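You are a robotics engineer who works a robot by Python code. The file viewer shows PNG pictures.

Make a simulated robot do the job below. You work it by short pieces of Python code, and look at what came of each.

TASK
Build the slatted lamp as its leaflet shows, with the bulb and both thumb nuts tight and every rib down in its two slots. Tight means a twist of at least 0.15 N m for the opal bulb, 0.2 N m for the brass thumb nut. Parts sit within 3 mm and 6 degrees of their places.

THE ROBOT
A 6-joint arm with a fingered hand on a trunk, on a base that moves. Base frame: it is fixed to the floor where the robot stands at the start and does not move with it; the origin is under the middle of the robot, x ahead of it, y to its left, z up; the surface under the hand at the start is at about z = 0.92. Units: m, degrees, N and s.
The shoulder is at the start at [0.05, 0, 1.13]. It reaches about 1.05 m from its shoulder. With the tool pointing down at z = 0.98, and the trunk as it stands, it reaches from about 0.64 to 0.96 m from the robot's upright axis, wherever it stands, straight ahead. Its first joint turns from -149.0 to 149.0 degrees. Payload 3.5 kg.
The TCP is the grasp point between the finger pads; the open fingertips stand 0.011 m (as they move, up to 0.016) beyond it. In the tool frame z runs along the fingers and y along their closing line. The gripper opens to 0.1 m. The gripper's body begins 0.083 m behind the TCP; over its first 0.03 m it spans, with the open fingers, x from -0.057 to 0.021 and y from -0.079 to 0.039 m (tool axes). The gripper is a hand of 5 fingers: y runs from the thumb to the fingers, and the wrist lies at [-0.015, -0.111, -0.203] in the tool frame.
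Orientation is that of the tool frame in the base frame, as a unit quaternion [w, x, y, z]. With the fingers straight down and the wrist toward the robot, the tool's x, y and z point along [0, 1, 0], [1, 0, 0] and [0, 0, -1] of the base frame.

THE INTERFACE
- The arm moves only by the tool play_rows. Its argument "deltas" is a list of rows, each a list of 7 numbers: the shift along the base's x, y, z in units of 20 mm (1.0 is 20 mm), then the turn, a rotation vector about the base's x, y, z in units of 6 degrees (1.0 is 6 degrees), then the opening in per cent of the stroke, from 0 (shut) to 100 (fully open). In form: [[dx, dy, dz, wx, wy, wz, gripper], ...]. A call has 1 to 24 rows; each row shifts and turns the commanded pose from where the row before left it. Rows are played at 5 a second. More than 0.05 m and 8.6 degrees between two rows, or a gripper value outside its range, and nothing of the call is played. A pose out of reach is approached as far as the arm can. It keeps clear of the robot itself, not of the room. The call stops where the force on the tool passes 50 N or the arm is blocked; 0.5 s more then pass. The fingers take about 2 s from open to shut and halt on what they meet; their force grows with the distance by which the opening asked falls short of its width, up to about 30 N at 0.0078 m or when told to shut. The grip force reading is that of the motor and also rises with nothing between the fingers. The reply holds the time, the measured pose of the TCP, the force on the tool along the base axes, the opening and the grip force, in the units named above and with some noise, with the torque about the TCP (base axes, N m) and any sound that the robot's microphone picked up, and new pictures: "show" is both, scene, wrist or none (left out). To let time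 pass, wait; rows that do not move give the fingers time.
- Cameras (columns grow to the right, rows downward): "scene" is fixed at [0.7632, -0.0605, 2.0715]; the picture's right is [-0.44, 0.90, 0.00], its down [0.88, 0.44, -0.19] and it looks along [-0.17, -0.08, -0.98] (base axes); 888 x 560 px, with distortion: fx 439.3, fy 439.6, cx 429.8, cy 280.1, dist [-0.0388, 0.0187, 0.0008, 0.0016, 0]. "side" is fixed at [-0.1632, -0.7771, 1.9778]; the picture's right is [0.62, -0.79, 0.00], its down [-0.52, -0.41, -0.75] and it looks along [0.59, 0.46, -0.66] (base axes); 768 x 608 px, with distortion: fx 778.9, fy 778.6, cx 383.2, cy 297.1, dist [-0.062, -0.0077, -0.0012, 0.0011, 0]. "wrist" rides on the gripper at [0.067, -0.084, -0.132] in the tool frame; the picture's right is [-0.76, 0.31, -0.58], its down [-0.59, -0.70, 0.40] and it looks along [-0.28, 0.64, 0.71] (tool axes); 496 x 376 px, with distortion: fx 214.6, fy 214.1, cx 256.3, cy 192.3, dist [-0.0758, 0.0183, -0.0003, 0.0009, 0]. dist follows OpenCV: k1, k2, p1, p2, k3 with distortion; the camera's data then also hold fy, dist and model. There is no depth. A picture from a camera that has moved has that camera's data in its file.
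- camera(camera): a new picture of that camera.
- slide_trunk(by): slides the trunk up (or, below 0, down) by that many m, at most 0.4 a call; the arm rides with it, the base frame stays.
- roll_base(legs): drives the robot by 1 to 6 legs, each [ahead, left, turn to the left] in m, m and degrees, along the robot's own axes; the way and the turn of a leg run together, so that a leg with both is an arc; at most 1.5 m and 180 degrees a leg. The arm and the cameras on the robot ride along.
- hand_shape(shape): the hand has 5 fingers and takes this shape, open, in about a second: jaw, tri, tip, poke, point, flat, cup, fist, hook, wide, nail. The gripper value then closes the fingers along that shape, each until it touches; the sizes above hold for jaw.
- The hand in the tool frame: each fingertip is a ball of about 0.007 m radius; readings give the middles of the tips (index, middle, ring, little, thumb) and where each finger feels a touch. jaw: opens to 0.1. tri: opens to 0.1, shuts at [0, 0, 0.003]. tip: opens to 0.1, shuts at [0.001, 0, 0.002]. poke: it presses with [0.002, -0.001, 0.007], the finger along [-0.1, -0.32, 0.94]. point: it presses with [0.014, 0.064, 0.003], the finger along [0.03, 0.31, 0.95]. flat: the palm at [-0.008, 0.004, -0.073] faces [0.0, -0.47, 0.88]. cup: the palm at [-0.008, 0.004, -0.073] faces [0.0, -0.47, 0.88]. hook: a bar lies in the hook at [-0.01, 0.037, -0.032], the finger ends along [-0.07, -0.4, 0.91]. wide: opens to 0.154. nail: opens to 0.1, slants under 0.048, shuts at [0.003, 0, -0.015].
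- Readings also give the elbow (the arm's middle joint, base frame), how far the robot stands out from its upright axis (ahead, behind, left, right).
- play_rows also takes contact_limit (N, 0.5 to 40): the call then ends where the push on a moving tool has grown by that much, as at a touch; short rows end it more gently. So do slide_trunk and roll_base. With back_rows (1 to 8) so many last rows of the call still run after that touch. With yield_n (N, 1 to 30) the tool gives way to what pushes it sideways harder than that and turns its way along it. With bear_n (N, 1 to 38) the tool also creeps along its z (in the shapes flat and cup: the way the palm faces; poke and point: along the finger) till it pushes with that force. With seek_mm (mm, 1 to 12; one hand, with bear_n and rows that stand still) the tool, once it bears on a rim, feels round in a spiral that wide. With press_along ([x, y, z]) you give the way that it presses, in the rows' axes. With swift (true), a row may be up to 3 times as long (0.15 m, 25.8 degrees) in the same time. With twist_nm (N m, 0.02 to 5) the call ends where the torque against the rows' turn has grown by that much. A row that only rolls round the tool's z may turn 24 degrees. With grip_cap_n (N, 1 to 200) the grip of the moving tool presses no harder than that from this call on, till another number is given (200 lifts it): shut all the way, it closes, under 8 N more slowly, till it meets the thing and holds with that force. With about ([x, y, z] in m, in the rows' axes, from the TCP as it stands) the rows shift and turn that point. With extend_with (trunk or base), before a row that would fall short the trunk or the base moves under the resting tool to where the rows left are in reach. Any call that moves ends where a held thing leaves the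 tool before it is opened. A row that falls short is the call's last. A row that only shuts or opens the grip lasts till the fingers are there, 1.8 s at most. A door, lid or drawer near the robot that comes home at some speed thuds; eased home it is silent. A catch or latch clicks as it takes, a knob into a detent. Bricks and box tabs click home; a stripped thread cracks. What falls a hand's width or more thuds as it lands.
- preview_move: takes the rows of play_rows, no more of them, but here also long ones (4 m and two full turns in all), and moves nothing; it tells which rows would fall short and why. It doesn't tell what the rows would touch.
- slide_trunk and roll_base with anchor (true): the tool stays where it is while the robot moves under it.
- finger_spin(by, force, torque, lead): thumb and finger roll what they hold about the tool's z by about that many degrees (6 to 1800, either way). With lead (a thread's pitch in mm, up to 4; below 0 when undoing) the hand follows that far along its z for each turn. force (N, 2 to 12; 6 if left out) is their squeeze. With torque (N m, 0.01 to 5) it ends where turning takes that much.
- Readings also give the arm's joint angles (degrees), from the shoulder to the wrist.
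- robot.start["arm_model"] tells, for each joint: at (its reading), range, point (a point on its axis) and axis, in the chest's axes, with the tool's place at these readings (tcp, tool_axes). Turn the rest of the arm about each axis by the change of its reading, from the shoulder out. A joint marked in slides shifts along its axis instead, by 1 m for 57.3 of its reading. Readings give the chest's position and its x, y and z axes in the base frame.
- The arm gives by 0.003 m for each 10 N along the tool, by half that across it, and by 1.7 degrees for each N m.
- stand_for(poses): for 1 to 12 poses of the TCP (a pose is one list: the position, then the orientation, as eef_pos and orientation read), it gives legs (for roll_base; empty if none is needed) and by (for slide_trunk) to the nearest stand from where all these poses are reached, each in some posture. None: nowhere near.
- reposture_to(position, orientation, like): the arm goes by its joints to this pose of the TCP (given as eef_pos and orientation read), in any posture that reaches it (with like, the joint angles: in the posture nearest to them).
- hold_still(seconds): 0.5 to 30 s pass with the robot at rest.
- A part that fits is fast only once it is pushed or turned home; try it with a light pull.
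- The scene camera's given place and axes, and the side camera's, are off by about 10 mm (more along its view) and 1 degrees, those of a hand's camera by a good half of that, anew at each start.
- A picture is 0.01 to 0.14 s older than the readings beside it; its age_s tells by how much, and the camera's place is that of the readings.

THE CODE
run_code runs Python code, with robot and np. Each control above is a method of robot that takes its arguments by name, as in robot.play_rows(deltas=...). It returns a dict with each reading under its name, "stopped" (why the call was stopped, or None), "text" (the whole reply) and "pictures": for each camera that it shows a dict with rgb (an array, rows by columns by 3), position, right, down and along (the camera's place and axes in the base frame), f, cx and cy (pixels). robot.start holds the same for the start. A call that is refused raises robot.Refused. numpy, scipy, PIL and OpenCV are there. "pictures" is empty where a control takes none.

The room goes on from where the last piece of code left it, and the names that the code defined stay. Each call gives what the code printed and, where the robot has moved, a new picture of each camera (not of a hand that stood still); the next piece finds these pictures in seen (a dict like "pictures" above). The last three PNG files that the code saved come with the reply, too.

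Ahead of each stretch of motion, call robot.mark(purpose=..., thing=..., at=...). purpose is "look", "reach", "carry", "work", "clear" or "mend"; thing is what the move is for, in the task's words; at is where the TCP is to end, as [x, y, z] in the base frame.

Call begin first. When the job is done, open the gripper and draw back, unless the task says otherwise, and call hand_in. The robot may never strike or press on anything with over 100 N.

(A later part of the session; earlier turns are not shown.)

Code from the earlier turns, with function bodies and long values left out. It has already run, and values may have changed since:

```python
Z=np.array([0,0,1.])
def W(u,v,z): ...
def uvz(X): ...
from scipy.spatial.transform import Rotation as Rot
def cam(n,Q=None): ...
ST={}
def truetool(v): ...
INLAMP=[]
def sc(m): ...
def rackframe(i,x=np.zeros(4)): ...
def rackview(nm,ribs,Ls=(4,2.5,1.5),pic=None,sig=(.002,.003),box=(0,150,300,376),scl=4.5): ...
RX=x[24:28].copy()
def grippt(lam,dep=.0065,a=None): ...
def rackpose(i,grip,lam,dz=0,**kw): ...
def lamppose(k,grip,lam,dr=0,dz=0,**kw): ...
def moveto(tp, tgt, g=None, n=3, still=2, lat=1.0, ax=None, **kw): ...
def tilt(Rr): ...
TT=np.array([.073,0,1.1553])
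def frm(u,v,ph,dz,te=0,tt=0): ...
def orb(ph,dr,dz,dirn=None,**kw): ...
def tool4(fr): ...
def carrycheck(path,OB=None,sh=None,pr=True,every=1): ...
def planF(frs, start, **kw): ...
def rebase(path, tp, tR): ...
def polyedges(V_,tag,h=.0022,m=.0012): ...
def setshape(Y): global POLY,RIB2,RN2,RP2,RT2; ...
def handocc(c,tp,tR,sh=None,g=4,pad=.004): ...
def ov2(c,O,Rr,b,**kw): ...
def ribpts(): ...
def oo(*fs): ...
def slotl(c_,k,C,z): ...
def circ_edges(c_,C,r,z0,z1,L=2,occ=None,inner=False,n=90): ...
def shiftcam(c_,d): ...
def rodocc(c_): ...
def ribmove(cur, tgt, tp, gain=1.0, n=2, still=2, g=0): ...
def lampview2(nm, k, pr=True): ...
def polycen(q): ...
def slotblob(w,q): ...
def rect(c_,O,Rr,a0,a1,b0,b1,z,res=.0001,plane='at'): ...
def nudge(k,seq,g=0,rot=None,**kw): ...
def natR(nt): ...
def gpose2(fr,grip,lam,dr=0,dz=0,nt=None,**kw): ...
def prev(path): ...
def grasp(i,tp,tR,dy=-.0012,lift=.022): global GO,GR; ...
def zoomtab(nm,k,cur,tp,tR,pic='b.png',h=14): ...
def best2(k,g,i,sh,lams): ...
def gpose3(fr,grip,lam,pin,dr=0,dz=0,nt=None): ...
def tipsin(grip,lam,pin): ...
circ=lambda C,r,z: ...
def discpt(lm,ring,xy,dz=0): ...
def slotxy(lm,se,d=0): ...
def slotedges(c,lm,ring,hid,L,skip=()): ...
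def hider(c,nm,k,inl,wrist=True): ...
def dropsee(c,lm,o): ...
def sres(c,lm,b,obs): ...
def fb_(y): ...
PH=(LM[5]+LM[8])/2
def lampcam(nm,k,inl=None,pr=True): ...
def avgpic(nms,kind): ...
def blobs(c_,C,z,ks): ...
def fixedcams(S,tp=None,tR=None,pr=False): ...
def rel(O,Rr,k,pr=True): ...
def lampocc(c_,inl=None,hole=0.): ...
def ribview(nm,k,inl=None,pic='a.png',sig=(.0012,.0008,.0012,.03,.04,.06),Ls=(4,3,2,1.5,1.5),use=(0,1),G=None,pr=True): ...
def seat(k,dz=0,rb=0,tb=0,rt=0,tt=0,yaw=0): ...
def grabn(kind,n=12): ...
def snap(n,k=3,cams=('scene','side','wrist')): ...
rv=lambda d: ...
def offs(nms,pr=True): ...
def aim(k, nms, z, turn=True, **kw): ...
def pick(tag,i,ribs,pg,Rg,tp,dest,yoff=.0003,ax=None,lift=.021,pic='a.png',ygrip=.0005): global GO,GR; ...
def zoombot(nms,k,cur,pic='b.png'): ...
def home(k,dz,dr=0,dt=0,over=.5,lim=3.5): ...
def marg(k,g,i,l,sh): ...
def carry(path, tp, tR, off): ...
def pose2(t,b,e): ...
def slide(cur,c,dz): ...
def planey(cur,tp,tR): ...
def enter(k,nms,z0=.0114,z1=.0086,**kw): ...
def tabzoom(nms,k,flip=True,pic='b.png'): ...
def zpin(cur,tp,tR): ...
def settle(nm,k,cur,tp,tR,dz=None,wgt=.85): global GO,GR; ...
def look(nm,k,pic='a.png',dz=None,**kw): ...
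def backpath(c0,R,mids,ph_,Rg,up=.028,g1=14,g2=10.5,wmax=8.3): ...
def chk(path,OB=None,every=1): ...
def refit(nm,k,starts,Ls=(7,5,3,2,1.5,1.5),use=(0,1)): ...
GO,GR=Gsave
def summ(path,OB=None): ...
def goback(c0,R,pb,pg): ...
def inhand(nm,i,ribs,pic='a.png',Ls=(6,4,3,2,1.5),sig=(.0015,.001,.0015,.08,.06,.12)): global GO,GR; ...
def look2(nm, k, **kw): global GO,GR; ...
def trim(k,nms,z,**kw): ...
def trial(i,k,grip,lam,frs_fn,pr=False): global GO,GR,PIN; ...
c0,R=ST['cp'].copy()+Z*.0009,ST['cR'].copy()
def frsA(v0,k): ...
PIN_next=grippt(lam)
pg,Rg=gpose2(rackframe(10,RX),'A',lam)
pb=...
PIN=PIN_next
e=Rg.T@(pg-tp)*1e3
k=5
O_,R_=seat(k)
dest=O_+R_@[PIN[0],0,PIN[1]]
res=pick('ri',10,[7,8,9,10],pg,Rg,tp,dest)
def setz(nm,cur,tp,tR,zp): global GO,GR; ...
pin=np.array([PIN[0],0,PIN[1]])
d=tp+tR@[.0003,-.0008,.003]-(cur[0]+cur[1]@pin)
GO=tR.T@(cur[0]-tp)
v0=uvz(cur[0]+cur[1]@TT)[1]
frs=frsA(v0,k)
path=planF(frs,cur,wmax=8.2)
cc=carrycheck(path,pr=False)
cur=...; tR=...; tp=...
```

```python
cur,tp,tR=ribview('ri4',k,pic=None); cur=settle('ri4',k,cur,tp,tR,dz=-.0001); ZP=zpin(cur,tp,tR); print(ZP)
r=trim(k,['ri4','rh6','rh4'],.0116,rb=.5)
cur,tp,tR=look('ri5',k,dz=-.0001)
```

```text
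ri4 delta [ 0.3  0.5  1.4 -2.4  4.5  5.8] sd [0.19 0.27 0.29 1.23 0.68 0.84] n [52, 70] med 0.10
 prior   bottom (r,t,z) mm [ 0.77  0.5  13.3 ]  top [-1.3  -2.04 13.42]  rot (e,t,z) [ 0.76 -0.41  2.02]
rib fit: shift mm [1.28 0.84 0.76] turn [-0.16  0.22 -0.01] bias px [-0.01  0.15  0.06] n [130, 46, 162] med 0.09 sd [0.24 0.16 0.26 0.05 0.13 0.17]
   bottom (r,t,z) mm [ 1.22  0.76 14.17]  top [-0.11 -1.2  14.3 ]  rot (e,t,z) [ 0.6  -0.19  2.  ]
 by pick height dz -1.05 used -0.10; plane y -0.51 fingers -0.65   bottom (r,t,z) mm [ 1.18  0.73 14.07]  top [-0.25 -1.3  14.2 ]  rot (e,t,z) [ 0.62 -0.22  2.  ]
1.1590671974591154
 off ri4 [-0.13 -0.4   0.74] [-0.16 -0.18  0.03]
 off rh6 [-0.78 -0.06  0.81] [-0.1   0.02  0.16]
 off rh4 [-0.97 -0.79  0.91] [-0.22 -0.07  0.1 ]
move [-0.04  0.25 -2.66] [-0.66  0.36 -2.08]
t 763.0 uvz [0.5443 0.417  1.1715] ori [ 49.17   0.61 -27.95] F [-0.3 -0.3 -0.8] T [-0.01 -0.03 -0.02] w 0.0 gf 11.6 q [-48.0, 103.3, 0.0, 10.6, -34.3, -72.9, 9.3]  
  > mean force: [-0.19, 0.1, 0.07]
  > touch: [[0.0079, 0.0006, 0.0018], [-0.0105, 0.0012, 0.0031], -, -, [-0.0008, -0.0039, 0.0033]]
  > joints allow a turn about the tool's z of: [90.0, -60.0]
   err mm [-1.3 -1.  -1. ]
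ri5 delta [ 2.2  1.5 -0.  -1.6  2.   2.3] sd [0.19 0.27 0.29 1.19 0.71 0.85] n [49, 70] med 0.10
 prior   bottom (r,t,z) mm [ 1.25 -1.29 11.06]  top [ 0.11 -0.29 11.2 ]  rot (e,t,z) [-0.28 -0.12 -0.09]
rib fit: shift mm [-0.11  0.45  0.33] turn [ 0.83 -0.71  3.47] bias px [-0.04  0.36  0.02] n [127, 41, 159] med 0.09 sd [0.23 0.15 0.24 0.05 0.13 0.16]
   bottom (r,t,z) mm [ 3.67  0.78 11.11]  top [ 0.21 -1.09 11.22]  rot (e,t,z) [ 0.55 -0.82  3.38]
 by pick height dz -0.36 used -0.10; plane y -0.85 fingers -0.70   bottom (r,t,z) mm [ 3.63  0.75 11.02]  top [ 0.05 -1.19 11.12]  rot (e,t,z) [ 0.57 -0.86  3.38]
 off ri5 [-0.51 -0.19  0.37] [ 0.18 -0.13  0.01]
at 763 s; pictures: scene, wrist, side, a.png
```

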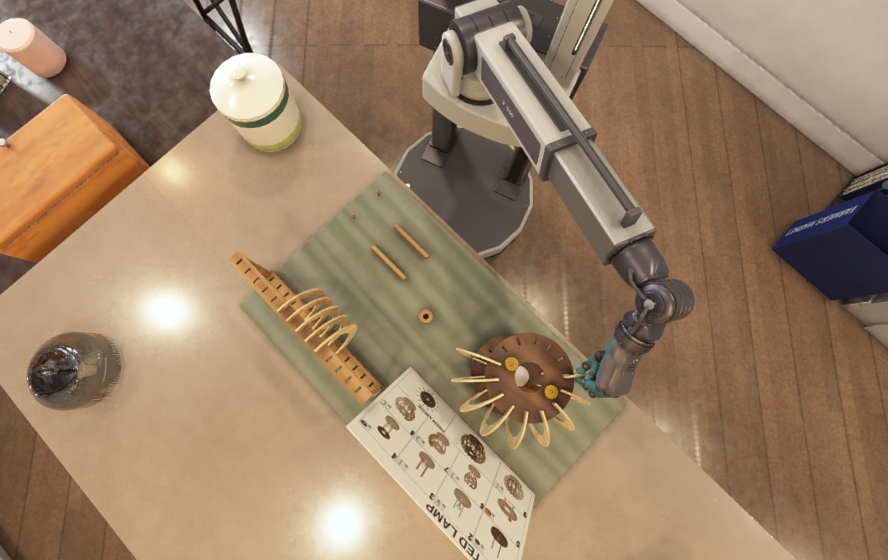

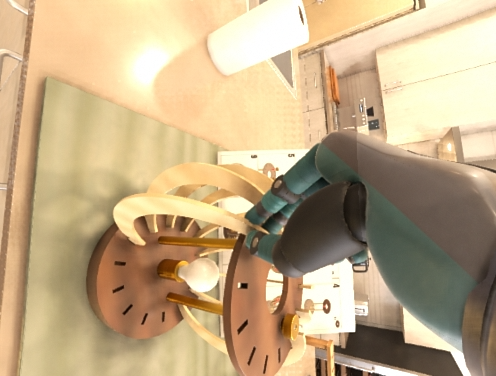

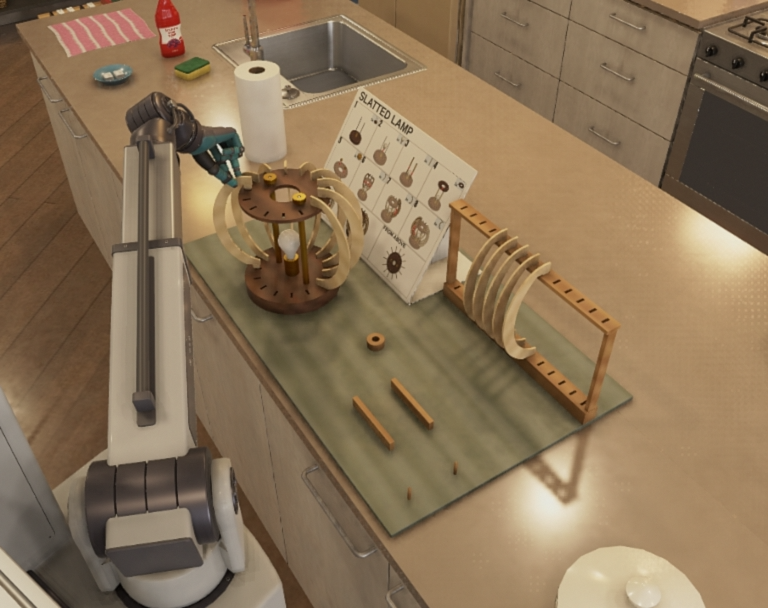

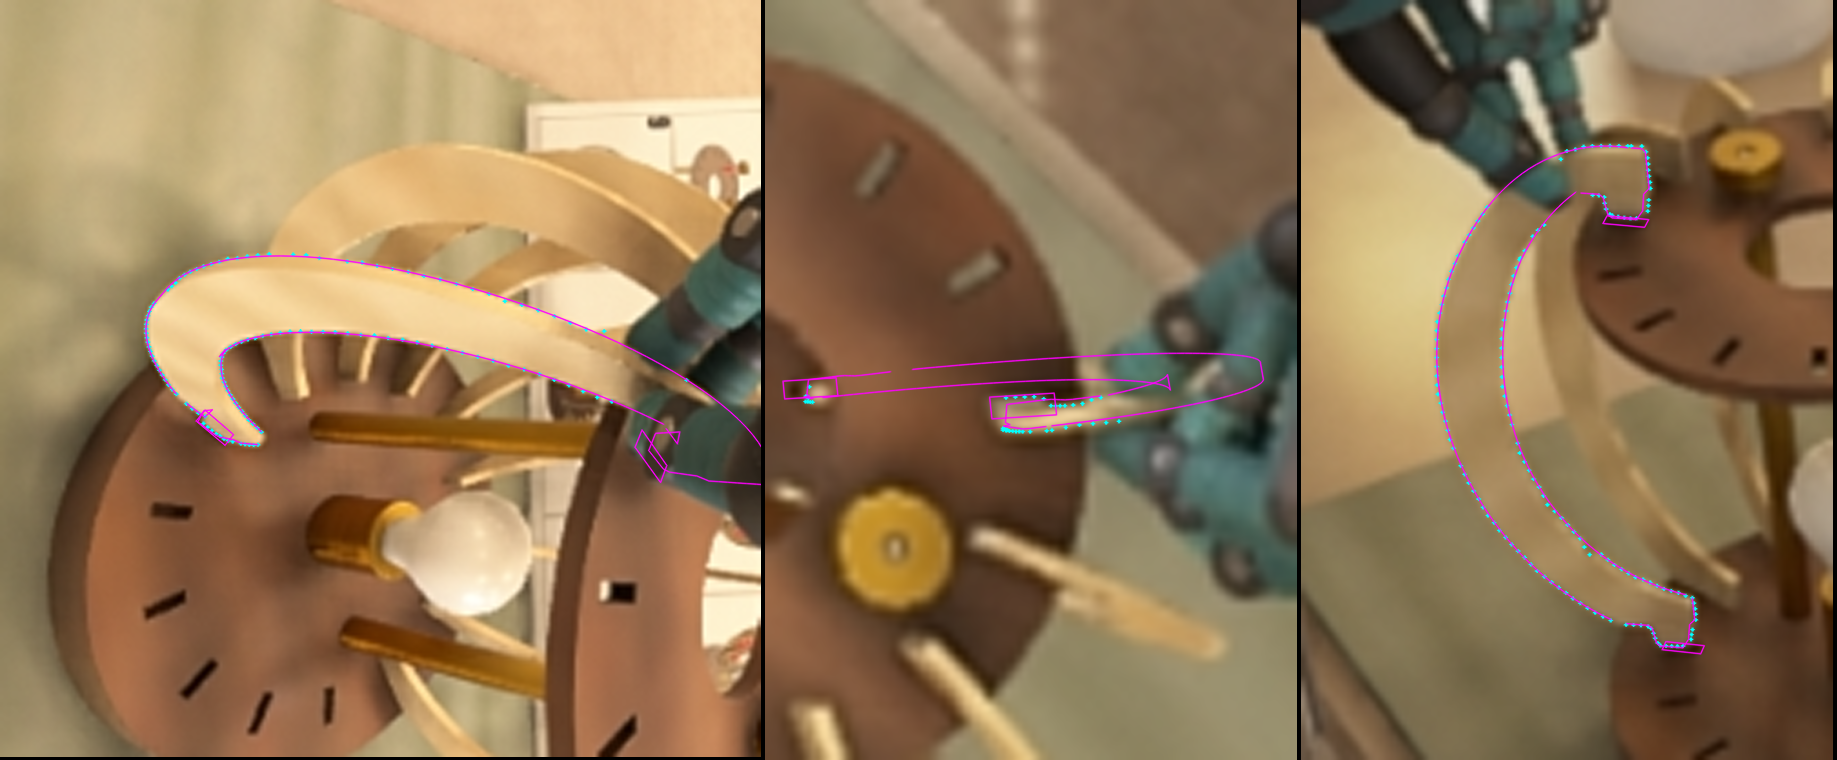

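```python
print(GR[:,1].round(3))
r=trim(k,['ri4','ri5'],.0118)
cur,tp,tR=look('ri6',k,dz=-.0001)
```

```text
[-0.031 -1.    -0.001]
 off ri4 [-0.13 -0.4   0.74] [-0.16 -0.18  0.03]
 off ri5 [-0.51 -0.19  0.37] [ 0.18 -0.13  0.01]
move [ 0.4  -0.09  0.16] [-0.67  0.95 -3.39]
t 764.4 uvz [0.5444 0.4172 1.1742] ori [ 45.4    1.12 -29.03] F [-0.3  0.4  0.2] T [ 0.02 -0.    0.06] w 0.0 gf 12.6 q [-48.7, 103.0, 0.0, 10.9, -37.4, -74.9, 12.8]  
  > mean force: [0.25, -0.05, -0.06]
  > touch: [[0.0087, 0.0008, 0.0017], [-0.0097, 0.0007, 0.0026], -, -, [-0.0014, -0.0036, 0.0034]]
  > joints allow a turn about the tool's z of: [80.0, -70.0]
   err mm [-0.9 -1.2  1.6]
ri6 delta [ 0.2  0.1  1.5 -3.4  0.   5.2] sd [0.2  0.3  0.33 1.34 0.73 0.93] n [43, 70] med 0.08
 prior   bottom (r,t,z) mm [-1.1   0.58 11.78]  top [-0.82  0.18 11.92]  rot (e,t,z) [ 0.14  0.3  -0.03]
rib fit: shift mm [0.57 0.1  0.13] turn [0.01 0.17 0.33] bias px [-0.05  0.1   0.02] n [127, 46, 155] med 0.13 sd [0.25 0.13 0.23 0.05 0.14 0.15]
   bottom (r,t,z) mm [-1.14  0.56 11.98]  top [-0.29  0.15 12.11]  rot (e,t,z) [0.14 0.47 0.3 ]
 by pick height dz -0.40 used -0.10; plane y -0.85 fingers -0.70   bottom (r,t,z) mm [-1.19  0.54 11.88]  top [-0.45  0.05 12.01]  rot (e,t,z) [0.16 0.43 0.3 ]
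 off ri6 [ 0.16 -0.9   0.49] [-0.13 -0.14 -0.02]
at 764 s; pictures: scene, wrist, side, a.png
```

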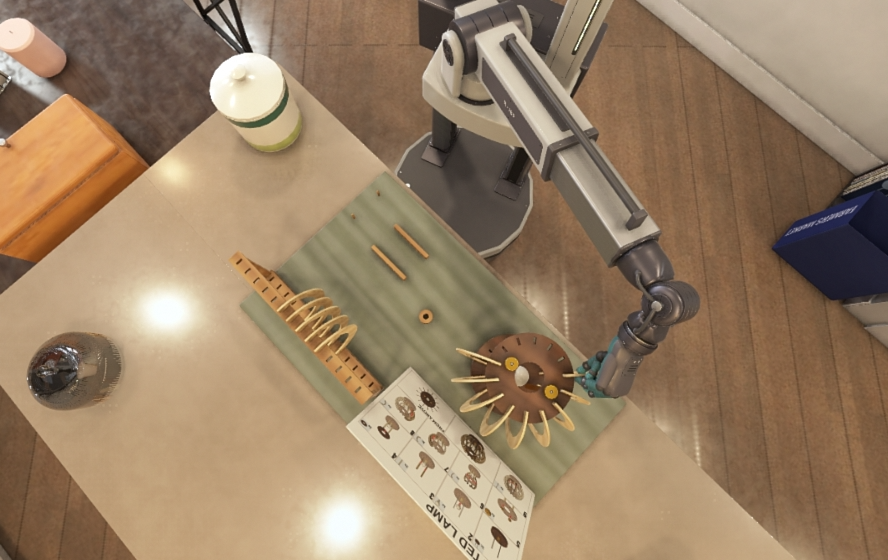

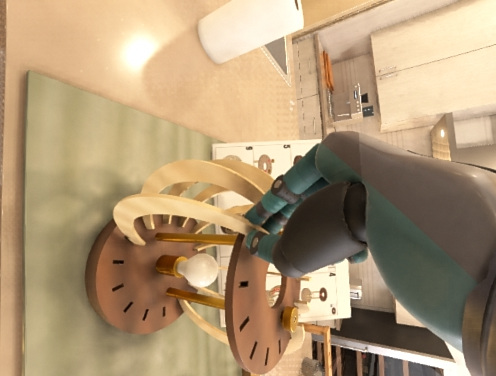

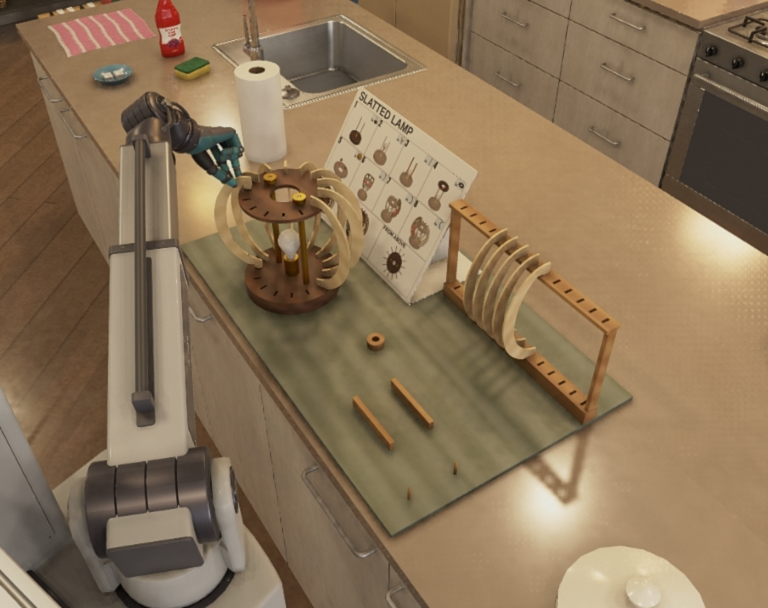

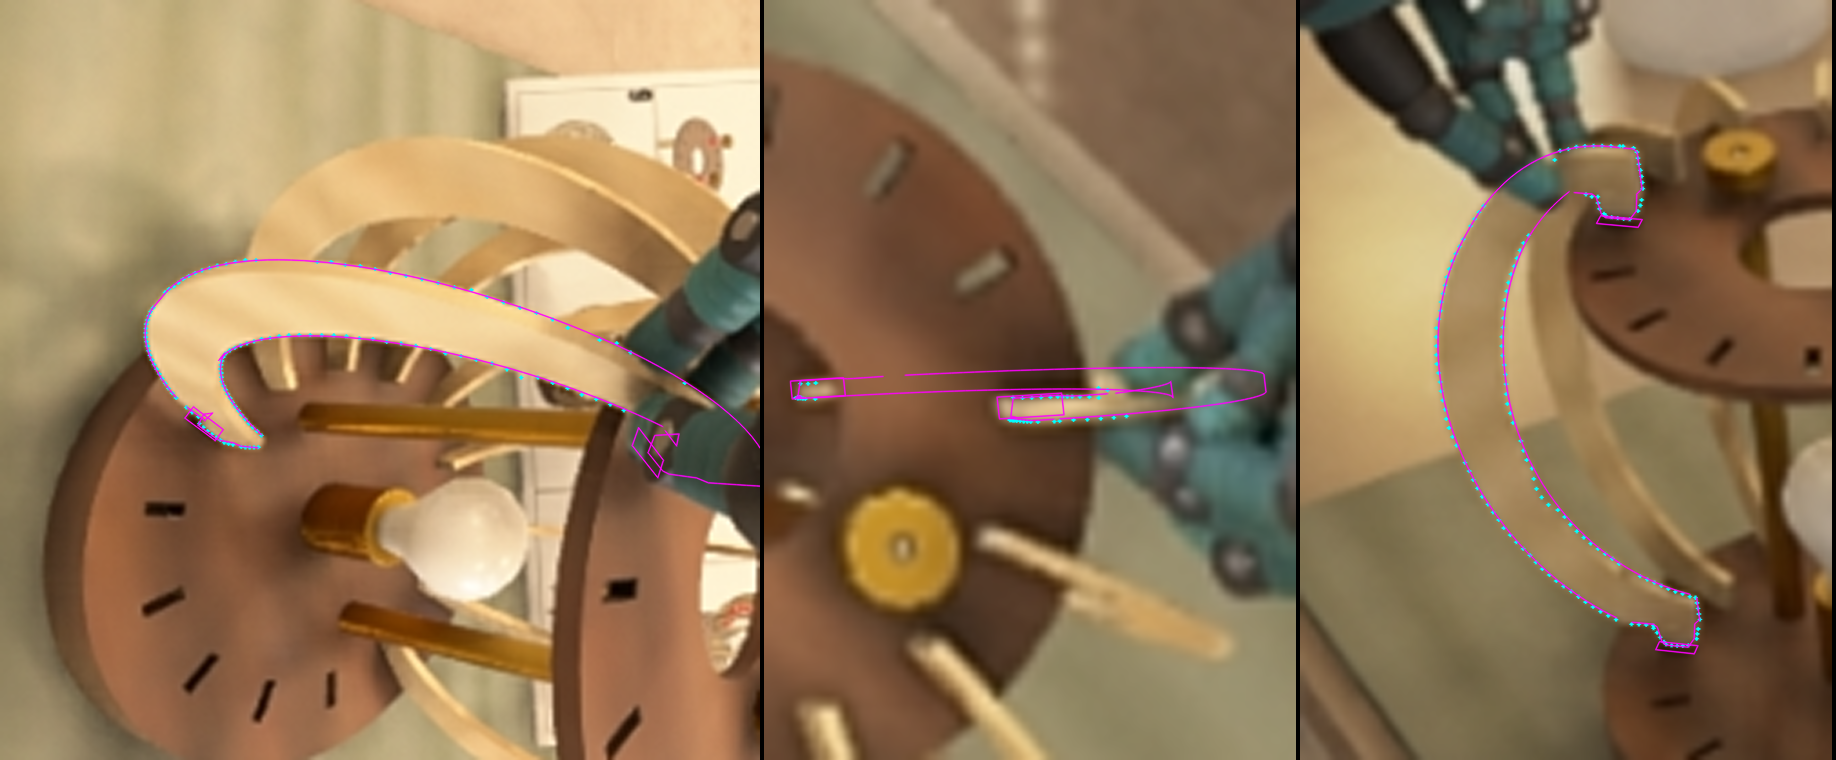

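```python
r=nudge(k,[(.5,-.22,-.5),(.5,-.22,-1.2),(.5,-.22,-2.2),(.5,-.22,-3.1),(.5,-.22,-3.1),(.5,-.22,-3.1)])
cur,tp,tR=look('ri7',k,dz=-.0001)
```

```text
t 765.7 uvz [0.5438 0.4183 1.17  ] ori [ 45.49   1.16 -29.14] F [-0.3  0.8 -0.7] T [-0.02  0.02  0.04] w 0.0 gf 11.7 q [-48.8, 102.8, 0.0, 10.9, -37.5, -74.7, 13.0]  
  > mean force: [0.31, 0.17, 0.08]
  > touch: [[0.0084, 0.0015, 0.0025], [-0.0102, 0.0011, 0.0023], -, -, [-0.0012, -0.0031, 0.0029]]
  > joints allow a turn about the tool's z of: [80.0, -70.0]
   err mm [-1.3 -0.5  0.5]
ri7 delta [ 0.6  0.1  0.5 -1.7  1.   4.1] sd [0.2  0.3  0.31 1.23 0.71 0.87] n [43, 70] med 0.09
 prior   bottom (r,t,z) mm [-0.41  0.15  9.3 ]  top [ 0.33 -0.31  9.43]  rot (e,t,z) [0.16 0.44 0.28]
rib fit: shift mm [-0.07  0.06  0.07] turn [ 0.01 -0.07 -0.17] bias px [-0.04  0.09  0.04] n [122, 43, 152] med 0.12 sd [0.23 0.13 0.23 0.05 0.12 0.15]
   bottom (r,t,z) mm [-0.23  0.32  9.34]  top [ 0.28 -0.18  9.47]  rot (e,t,z) [0.17 0.37 0.11]
 by pick height dz -0.38 used -0.10; plane y -0.82 fingers -0.70   bottom (r,t,z) mm [-0.27  0.29  9.24]  top [ 0.11 -0.28  9.37]  rot (e,t,z) [0.19 0.33 0.11]
 off ri7 [ 0.05 -0.59  1.01] [-0.13 -0.15 -0.03]
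at 766 s; pictures: scene, wrist, side, a.png
```

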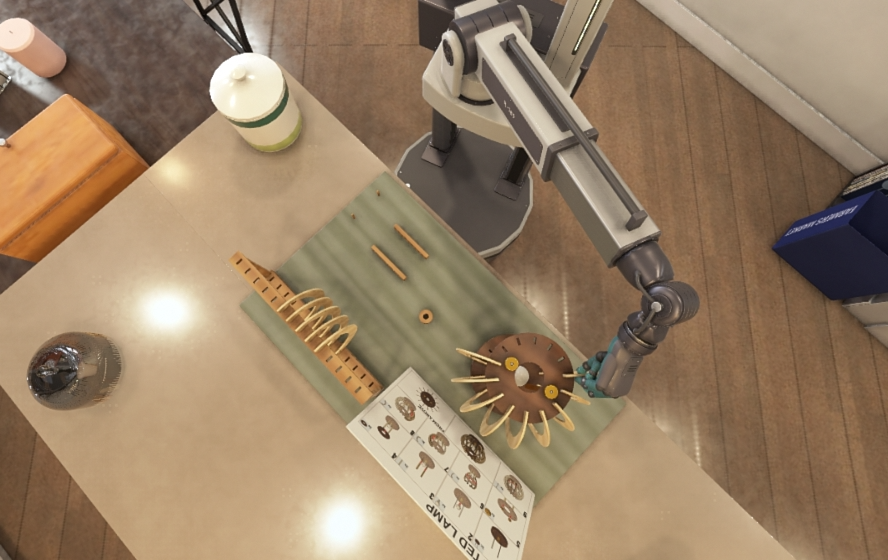

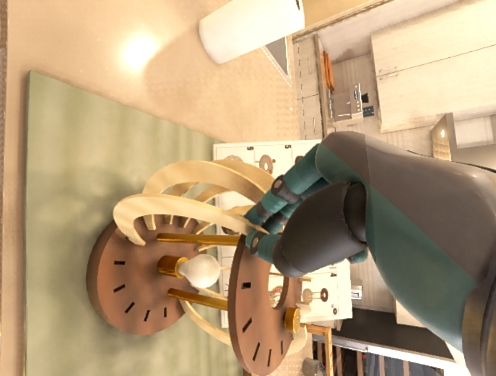

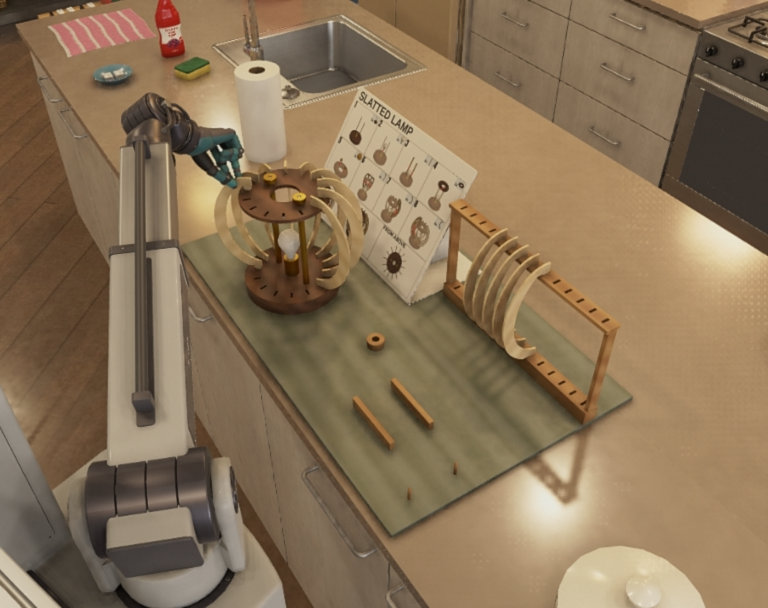

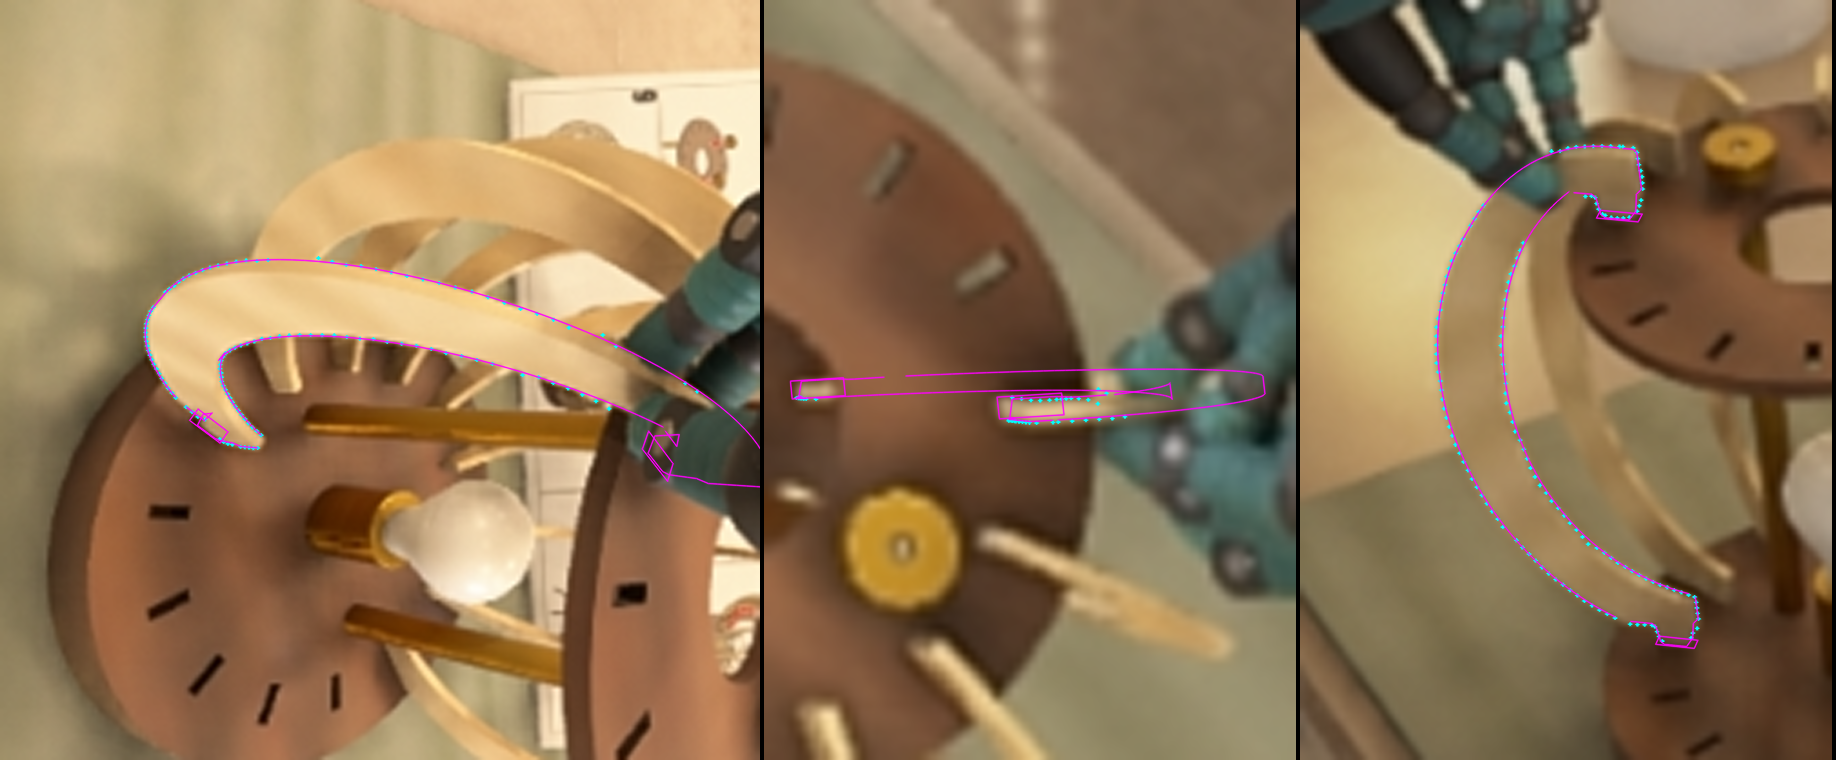

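```python
r=home(k,9.0,0,0,over=.3)
cur,tp,tR=look('ri8',k,dz=-.0001)
```

```text
t 767.1 uvz [0.5433 0.4191 1.1608] ori [ 45.49   1.16 -29.14] F [-1.2  1.5  0.1] T [ 0.04 -0.02 -0.03] w 0.0001 gf 12.1 q [-48.8, 102.0, 0.0, 10.8, -37.6, -74.1, 13.5]  
  > mean force: [-0.45, 1.18, 1.9]
  > touch: [[0.008, 0.0008, 0.0016], [-0.011, 0.0016, 0.003], -, -, [-0.0015, -0.0041, 0.002]]
  > joints allow a turn about the tool's z of: [80.0, -70.0]
   err mm [-1.8  0.3  0.6]
ri8 delta [ 0.6  0.1  0.  -3.1  2.6  2.2] sd [0.21 0.28 0.31 1.36 0.78 1.01] n [42, 70] med 0.11
 prior   bottom (r,t,z) mm [-0.5   0.45  0.14]  top [-0.23 -0.12  0.28]  rot (e,t,z) [0.19 0.3  0.18]
rib fit: shift mm [0.13 0.11 0.25] turn [ 0.04 -0.2   0.42] bias px [-0.02  0.13  0.05] n [118, 34, 132] med 0.10 sd [0.27 0.15 0.27 0.05 0.15 0.16]
   bottom (r,t,z) mm [0.34 0.52 0.3 ]  top [-0.05 -0.17  0.44]  rot (e,t,z) [0.22 0.1  0.59]
 by pick height dz -0.56 used -0.10; plane y -0.83 fingers -0.50   bottom (r,t,z) mm [0.29 0.49 0.2 ]  top [-0.22 -0.27  0.34]  rot (e,t,z) [0.24 0.06 0.59]
 off ri8 [ 0.18 -0.97  1.23] [-0.11 -0.12  0.03]
at 767 s; pictures: scene, wrist, side, a.png
```

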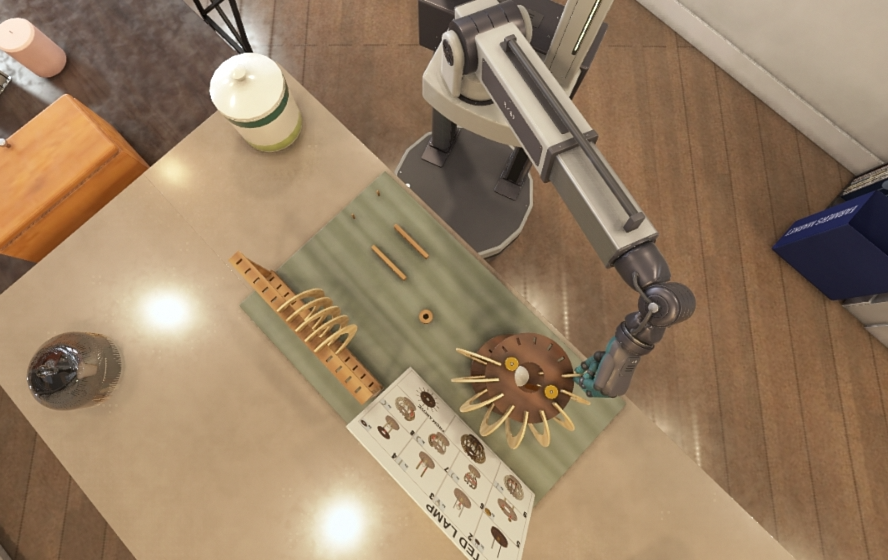

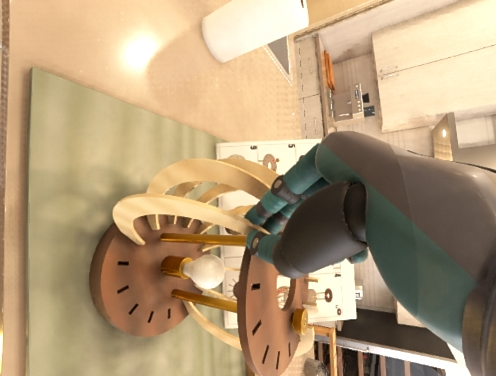

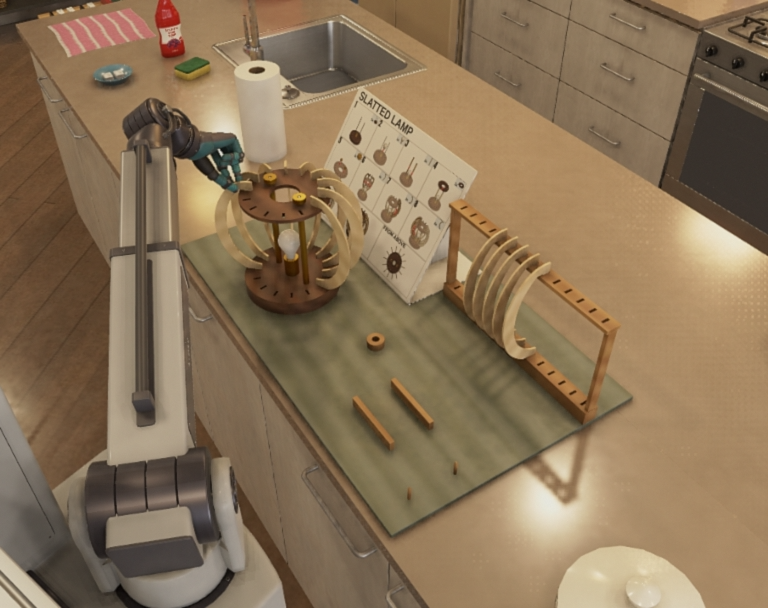

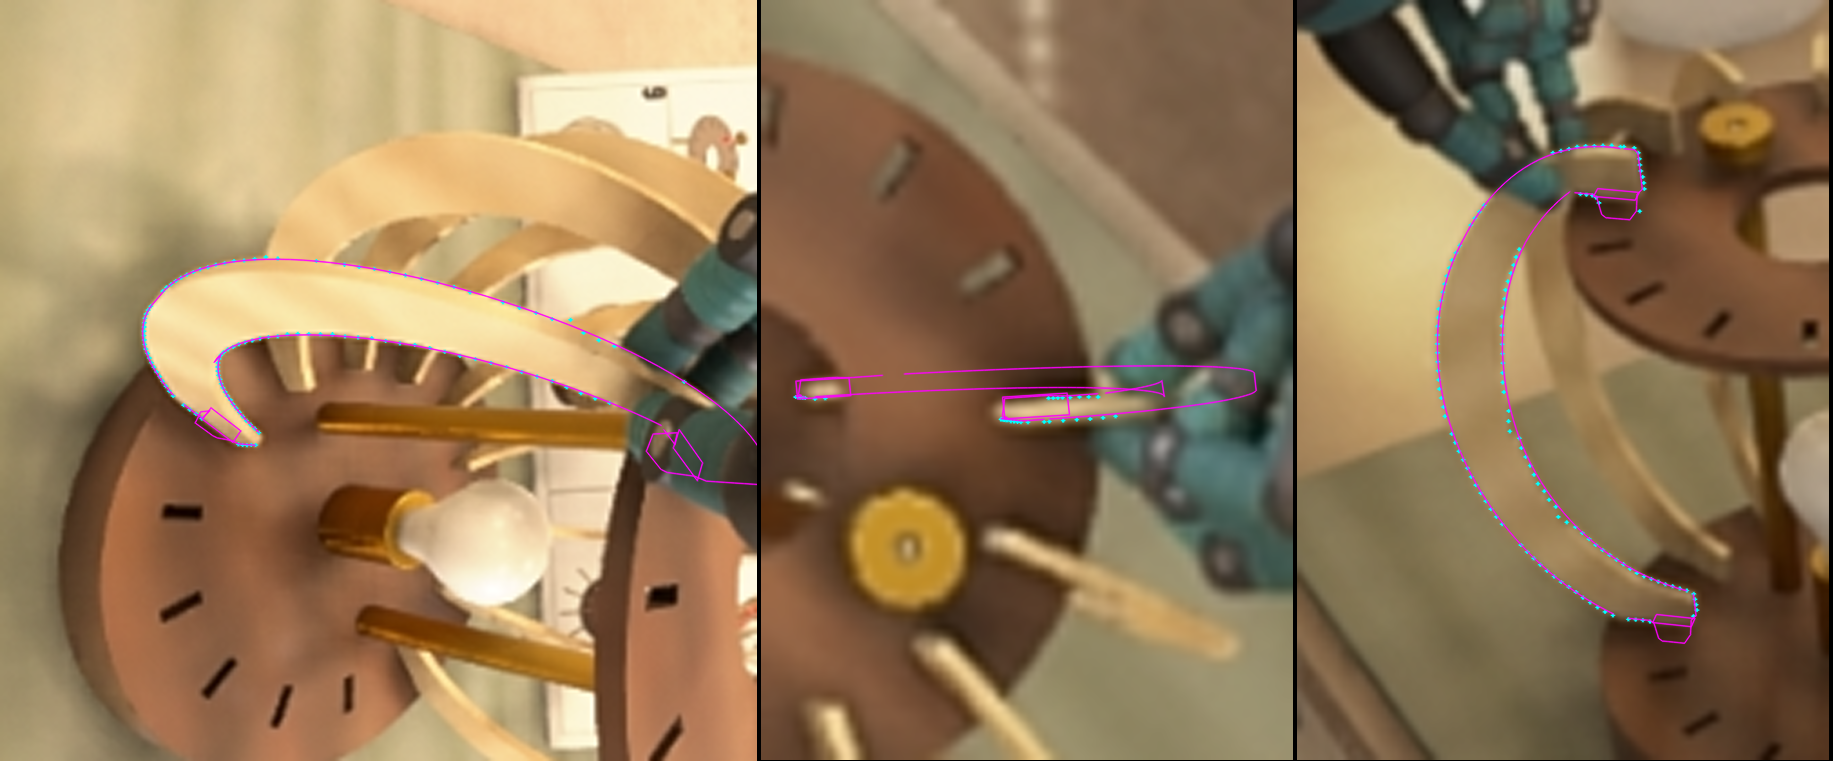

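```python
INLAMP.append(5); c0,R=ST['cp'].copy()+Z*.0008,ST['cR'].copy()
trial(9,6,'A',28,frsA); trial(8,7,'A',28,frsA)
lam=28; PIN_next=grippt(lam); pg,Rg=gpose2(rackframe(9,RX),'A',lam); ph_=pg-Rg[:,2]*.028
pb=backpath(c0,R,[((.58,.365,1.213),(54,0,-29),13),((.705,.19,1.213),(76,-1,-28),11),((.80,.052,1.203),(92,-2,-28),10.5)],ph_,Rg)
mm,cl=summ(pb)
if mm.min()>8 and cl[0]>.01:
    r=goback(c0,R,pb,pg); PIN=PIN_next
    snap('rj1'); rackview('rj1',[6,7,8,9],Ls=(6,4,2.5,1.5)); tp,tR=truetool('rj1'); print((Rg.T@(pg-tp)*1e3).round(1),np.degrees(Rot.from_matrix(Rg.T@tR).as_rotvec()).round(1))
```

```text
9 6 A 28 pick [ 97.  -2. -28.] [ 18. 164.] n 17 (array([ 8.7, 13.3]), (0.00222438703103031, 'rib', 'lamp'), (0.014008402882570367, 'thumb', 'lamp')) end [ 81.  -2. -28.] [ 32. 106.]
8 7 A 28 pick [ 97.  -2. -28.] [ 18. 160.] n 16 (array([ 8.3, 10.4]), (0.002374517917641268, 'rib', 'lamp'), (0.013884838326660091, 'thumb', 'lamp')) end [107.  -2. -28.] [22. 68.]
13 [11.9 95.8] (0.013851902186050806, 'thumb', 'lampribs')
t 769.2 uvz [0.5371 0.4237 1.1873] ori [ 45.49   1.16 -29.14] F [-0.7  0.6  0.5] T [-0.04  0.02  0.01] w 0.0138 gf 0.3 q [-49.5, 104.1, 0.0, 11.3, -37.6, -76.2, 12.7]  
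  > joints allow a turn about the tool's z of: [80.0, -60.0]
   err mm [-2.  -0.6  0.5]
t 772.7 uvz [0.833  0.0127 1.1882] ori [ 96.95  -1.5  -27.96] F [-0.4  0.5 -0.6] T [-0.01  0.01  0.02] w 0.011 gf 0.1 q [8.8, 105.6, 0.0, 9.1, 34.9, -78.1, -94.7]  
  > mean force: [0.07, -0.2, 0.17]
  > joints allow a turn about the tool's z of: [240.0, -90.0]
   err mm [ 0.5 -1.   0.3]
rj1 delta [ 0.5  1.2 -0.5  0.   3.1 -1.8] n 503 med |res| 0.11
[ 1.6  1.  28.9] [-0.1  0.1  0.3]
at 773 s; pictures: scene, wrist, side
```

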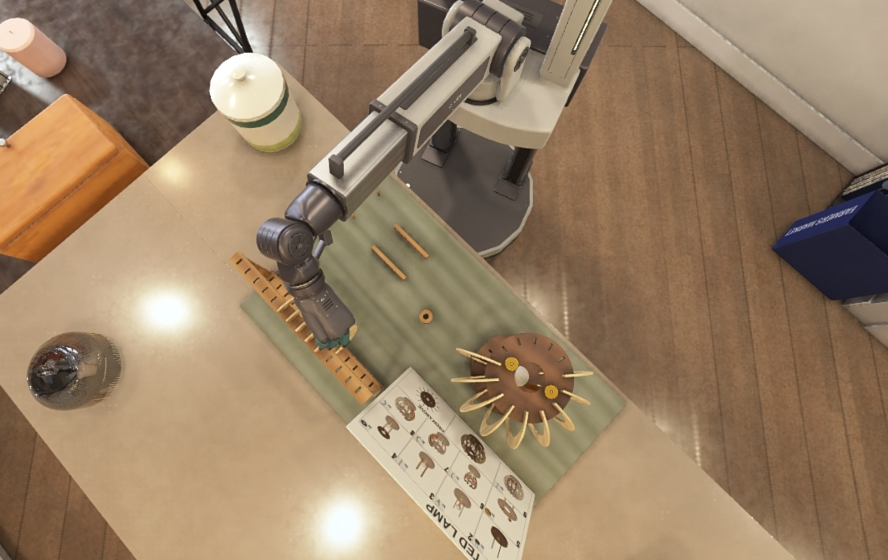

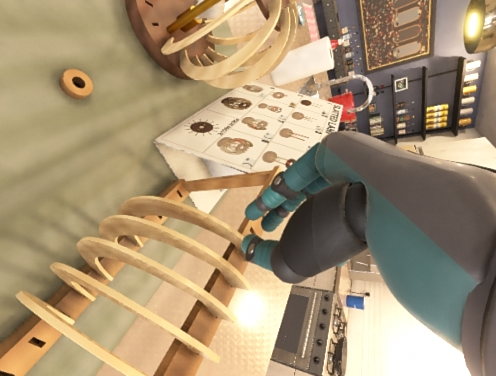

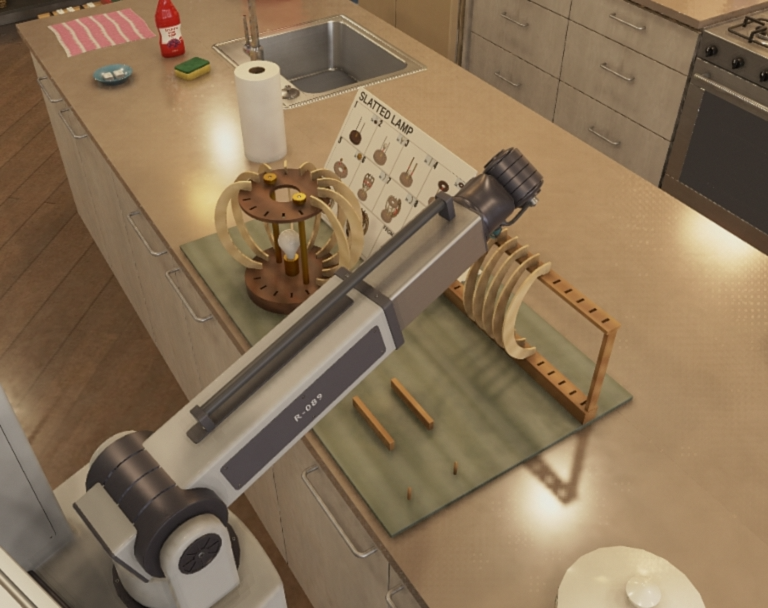

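```python
k=6
O_,R_=seat(k); dest=O_+R_@[PIN[0],0,PIN[1]]
res=pick('rj',9,[6,7,8,9],pg,Rg,tp,dest)
if res: cur,tp,tR=res; ZP=zpin(cur,tp,tR); print(ZP,PIN)
```

```text
t 773.8 uvz [0.8425 0.0157 1.1627] ori [ 96.91  -1.36 -28.09] F [ 0.4 -0.6  0.4] T [0.01 0.03 0.02] w 0.011 gf 0.0 q [8.8, 103.0, 0.0, 9.3, 35.2, -76.0, -96.2]  
  > mean force: [-0.04, 0.22, 0.01]
  > joints allow a turn about the tool's z of: [240.0, -90.0]
   err mm [-2.   0.1  1.2]
rj2 delta [ 1.8  0.3  0.6 -0.7  3.6 -3. ] n 469 med |res| 0.13
left to go (tool xyz) mm [-0.4 -1.2 -0.2]
t 775.3 uvz [0.8441 0.013  1.1621] ori [ 97.05  -1.41 -27.95] F [-0.3  0.2 -0.1] T [-0.   -0.02 -0.01] w 0.0 gf 11.5 q [9.0, 103.0, 0.0, 9.4, 35.3, -76.1, -96.3]  
  > mean force: [0.33, 0.26, 0.35]
  > touch: [[0.0087, 0.0028, 0.0019], [-0.0075, 0.0015, 0.004], -, -, [-0.0001, -0.0025, 0.0032]]
  > joints allow a turn about the tool's z of: [240.0, -90.0]
   err mm [-0.9 -1.1  0.1]
t 776.4 uvz [0.8438 0.0128 1.1823] ori [ 97.05  -1.39 -28.06] F [ 0.9 -1.3 -0.2] T [-0.01  0.02  0.02] w 0.0 gf 12.3 q [9.0, 104.8, 0.0, 9.6, 35.1, -77.6, -95.3]  
  > mean force: [-0.38, 0.0, 0.4]
  > touch: [[0.0089, 0.0027, 0.0017], [-0.0088, 0.0002, 0.0045], -, -, [0.0004, -0.0023, 0.0029]]
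  > joints allow a turn about the tool's z of: [240.0, -90.0]
   err mm [-1.1 -1.3 -0.7]
[[0.0082, 0.0083, 0.0022], [-0.0088, 0.0046, 0.0036], [-0.0235, -0.0191, -0.0546], [-0.0318, -0.0171, -0.0621], [0.0006, -0.0071, 0.0022]]
rj3 delta [ 0.8 -0.2  1.1 -0.8  1.1 -0.6] n 405 med |res| 0.12
  62.2 (-4, 0, 7) [-0.1 -0.1 -0.8] [ 1.2  0.4 -1.6]
  61.9 (0, 0, 0) [-0.1 -0.2 -0.8] [ 1.   0.2 -1.7]
  61.9 (0, 0, 7) [-0.1 -0.1 -0.8] [ 1.2  0.4 -1.6]
  48.8 (0, 0, -7) [ 0.8 -2.2 -3.1] [-2.5  0.4  0.5]
  42.7 (-4, 0, -7) [-3.6  0.3  2.8] [-0.5  0.1  0.1]
normal [ 0.129 -0.991 -0.042] pin in tool [1.8 0.3 3.8] top tab [0.8682 0.0133 1.1742] bottom [0.8686 0.0137 0.9804]
1.1620992019449086 [0.096  1.1605]
at 776 s; pictures: scene, wrist, side, a.png
```

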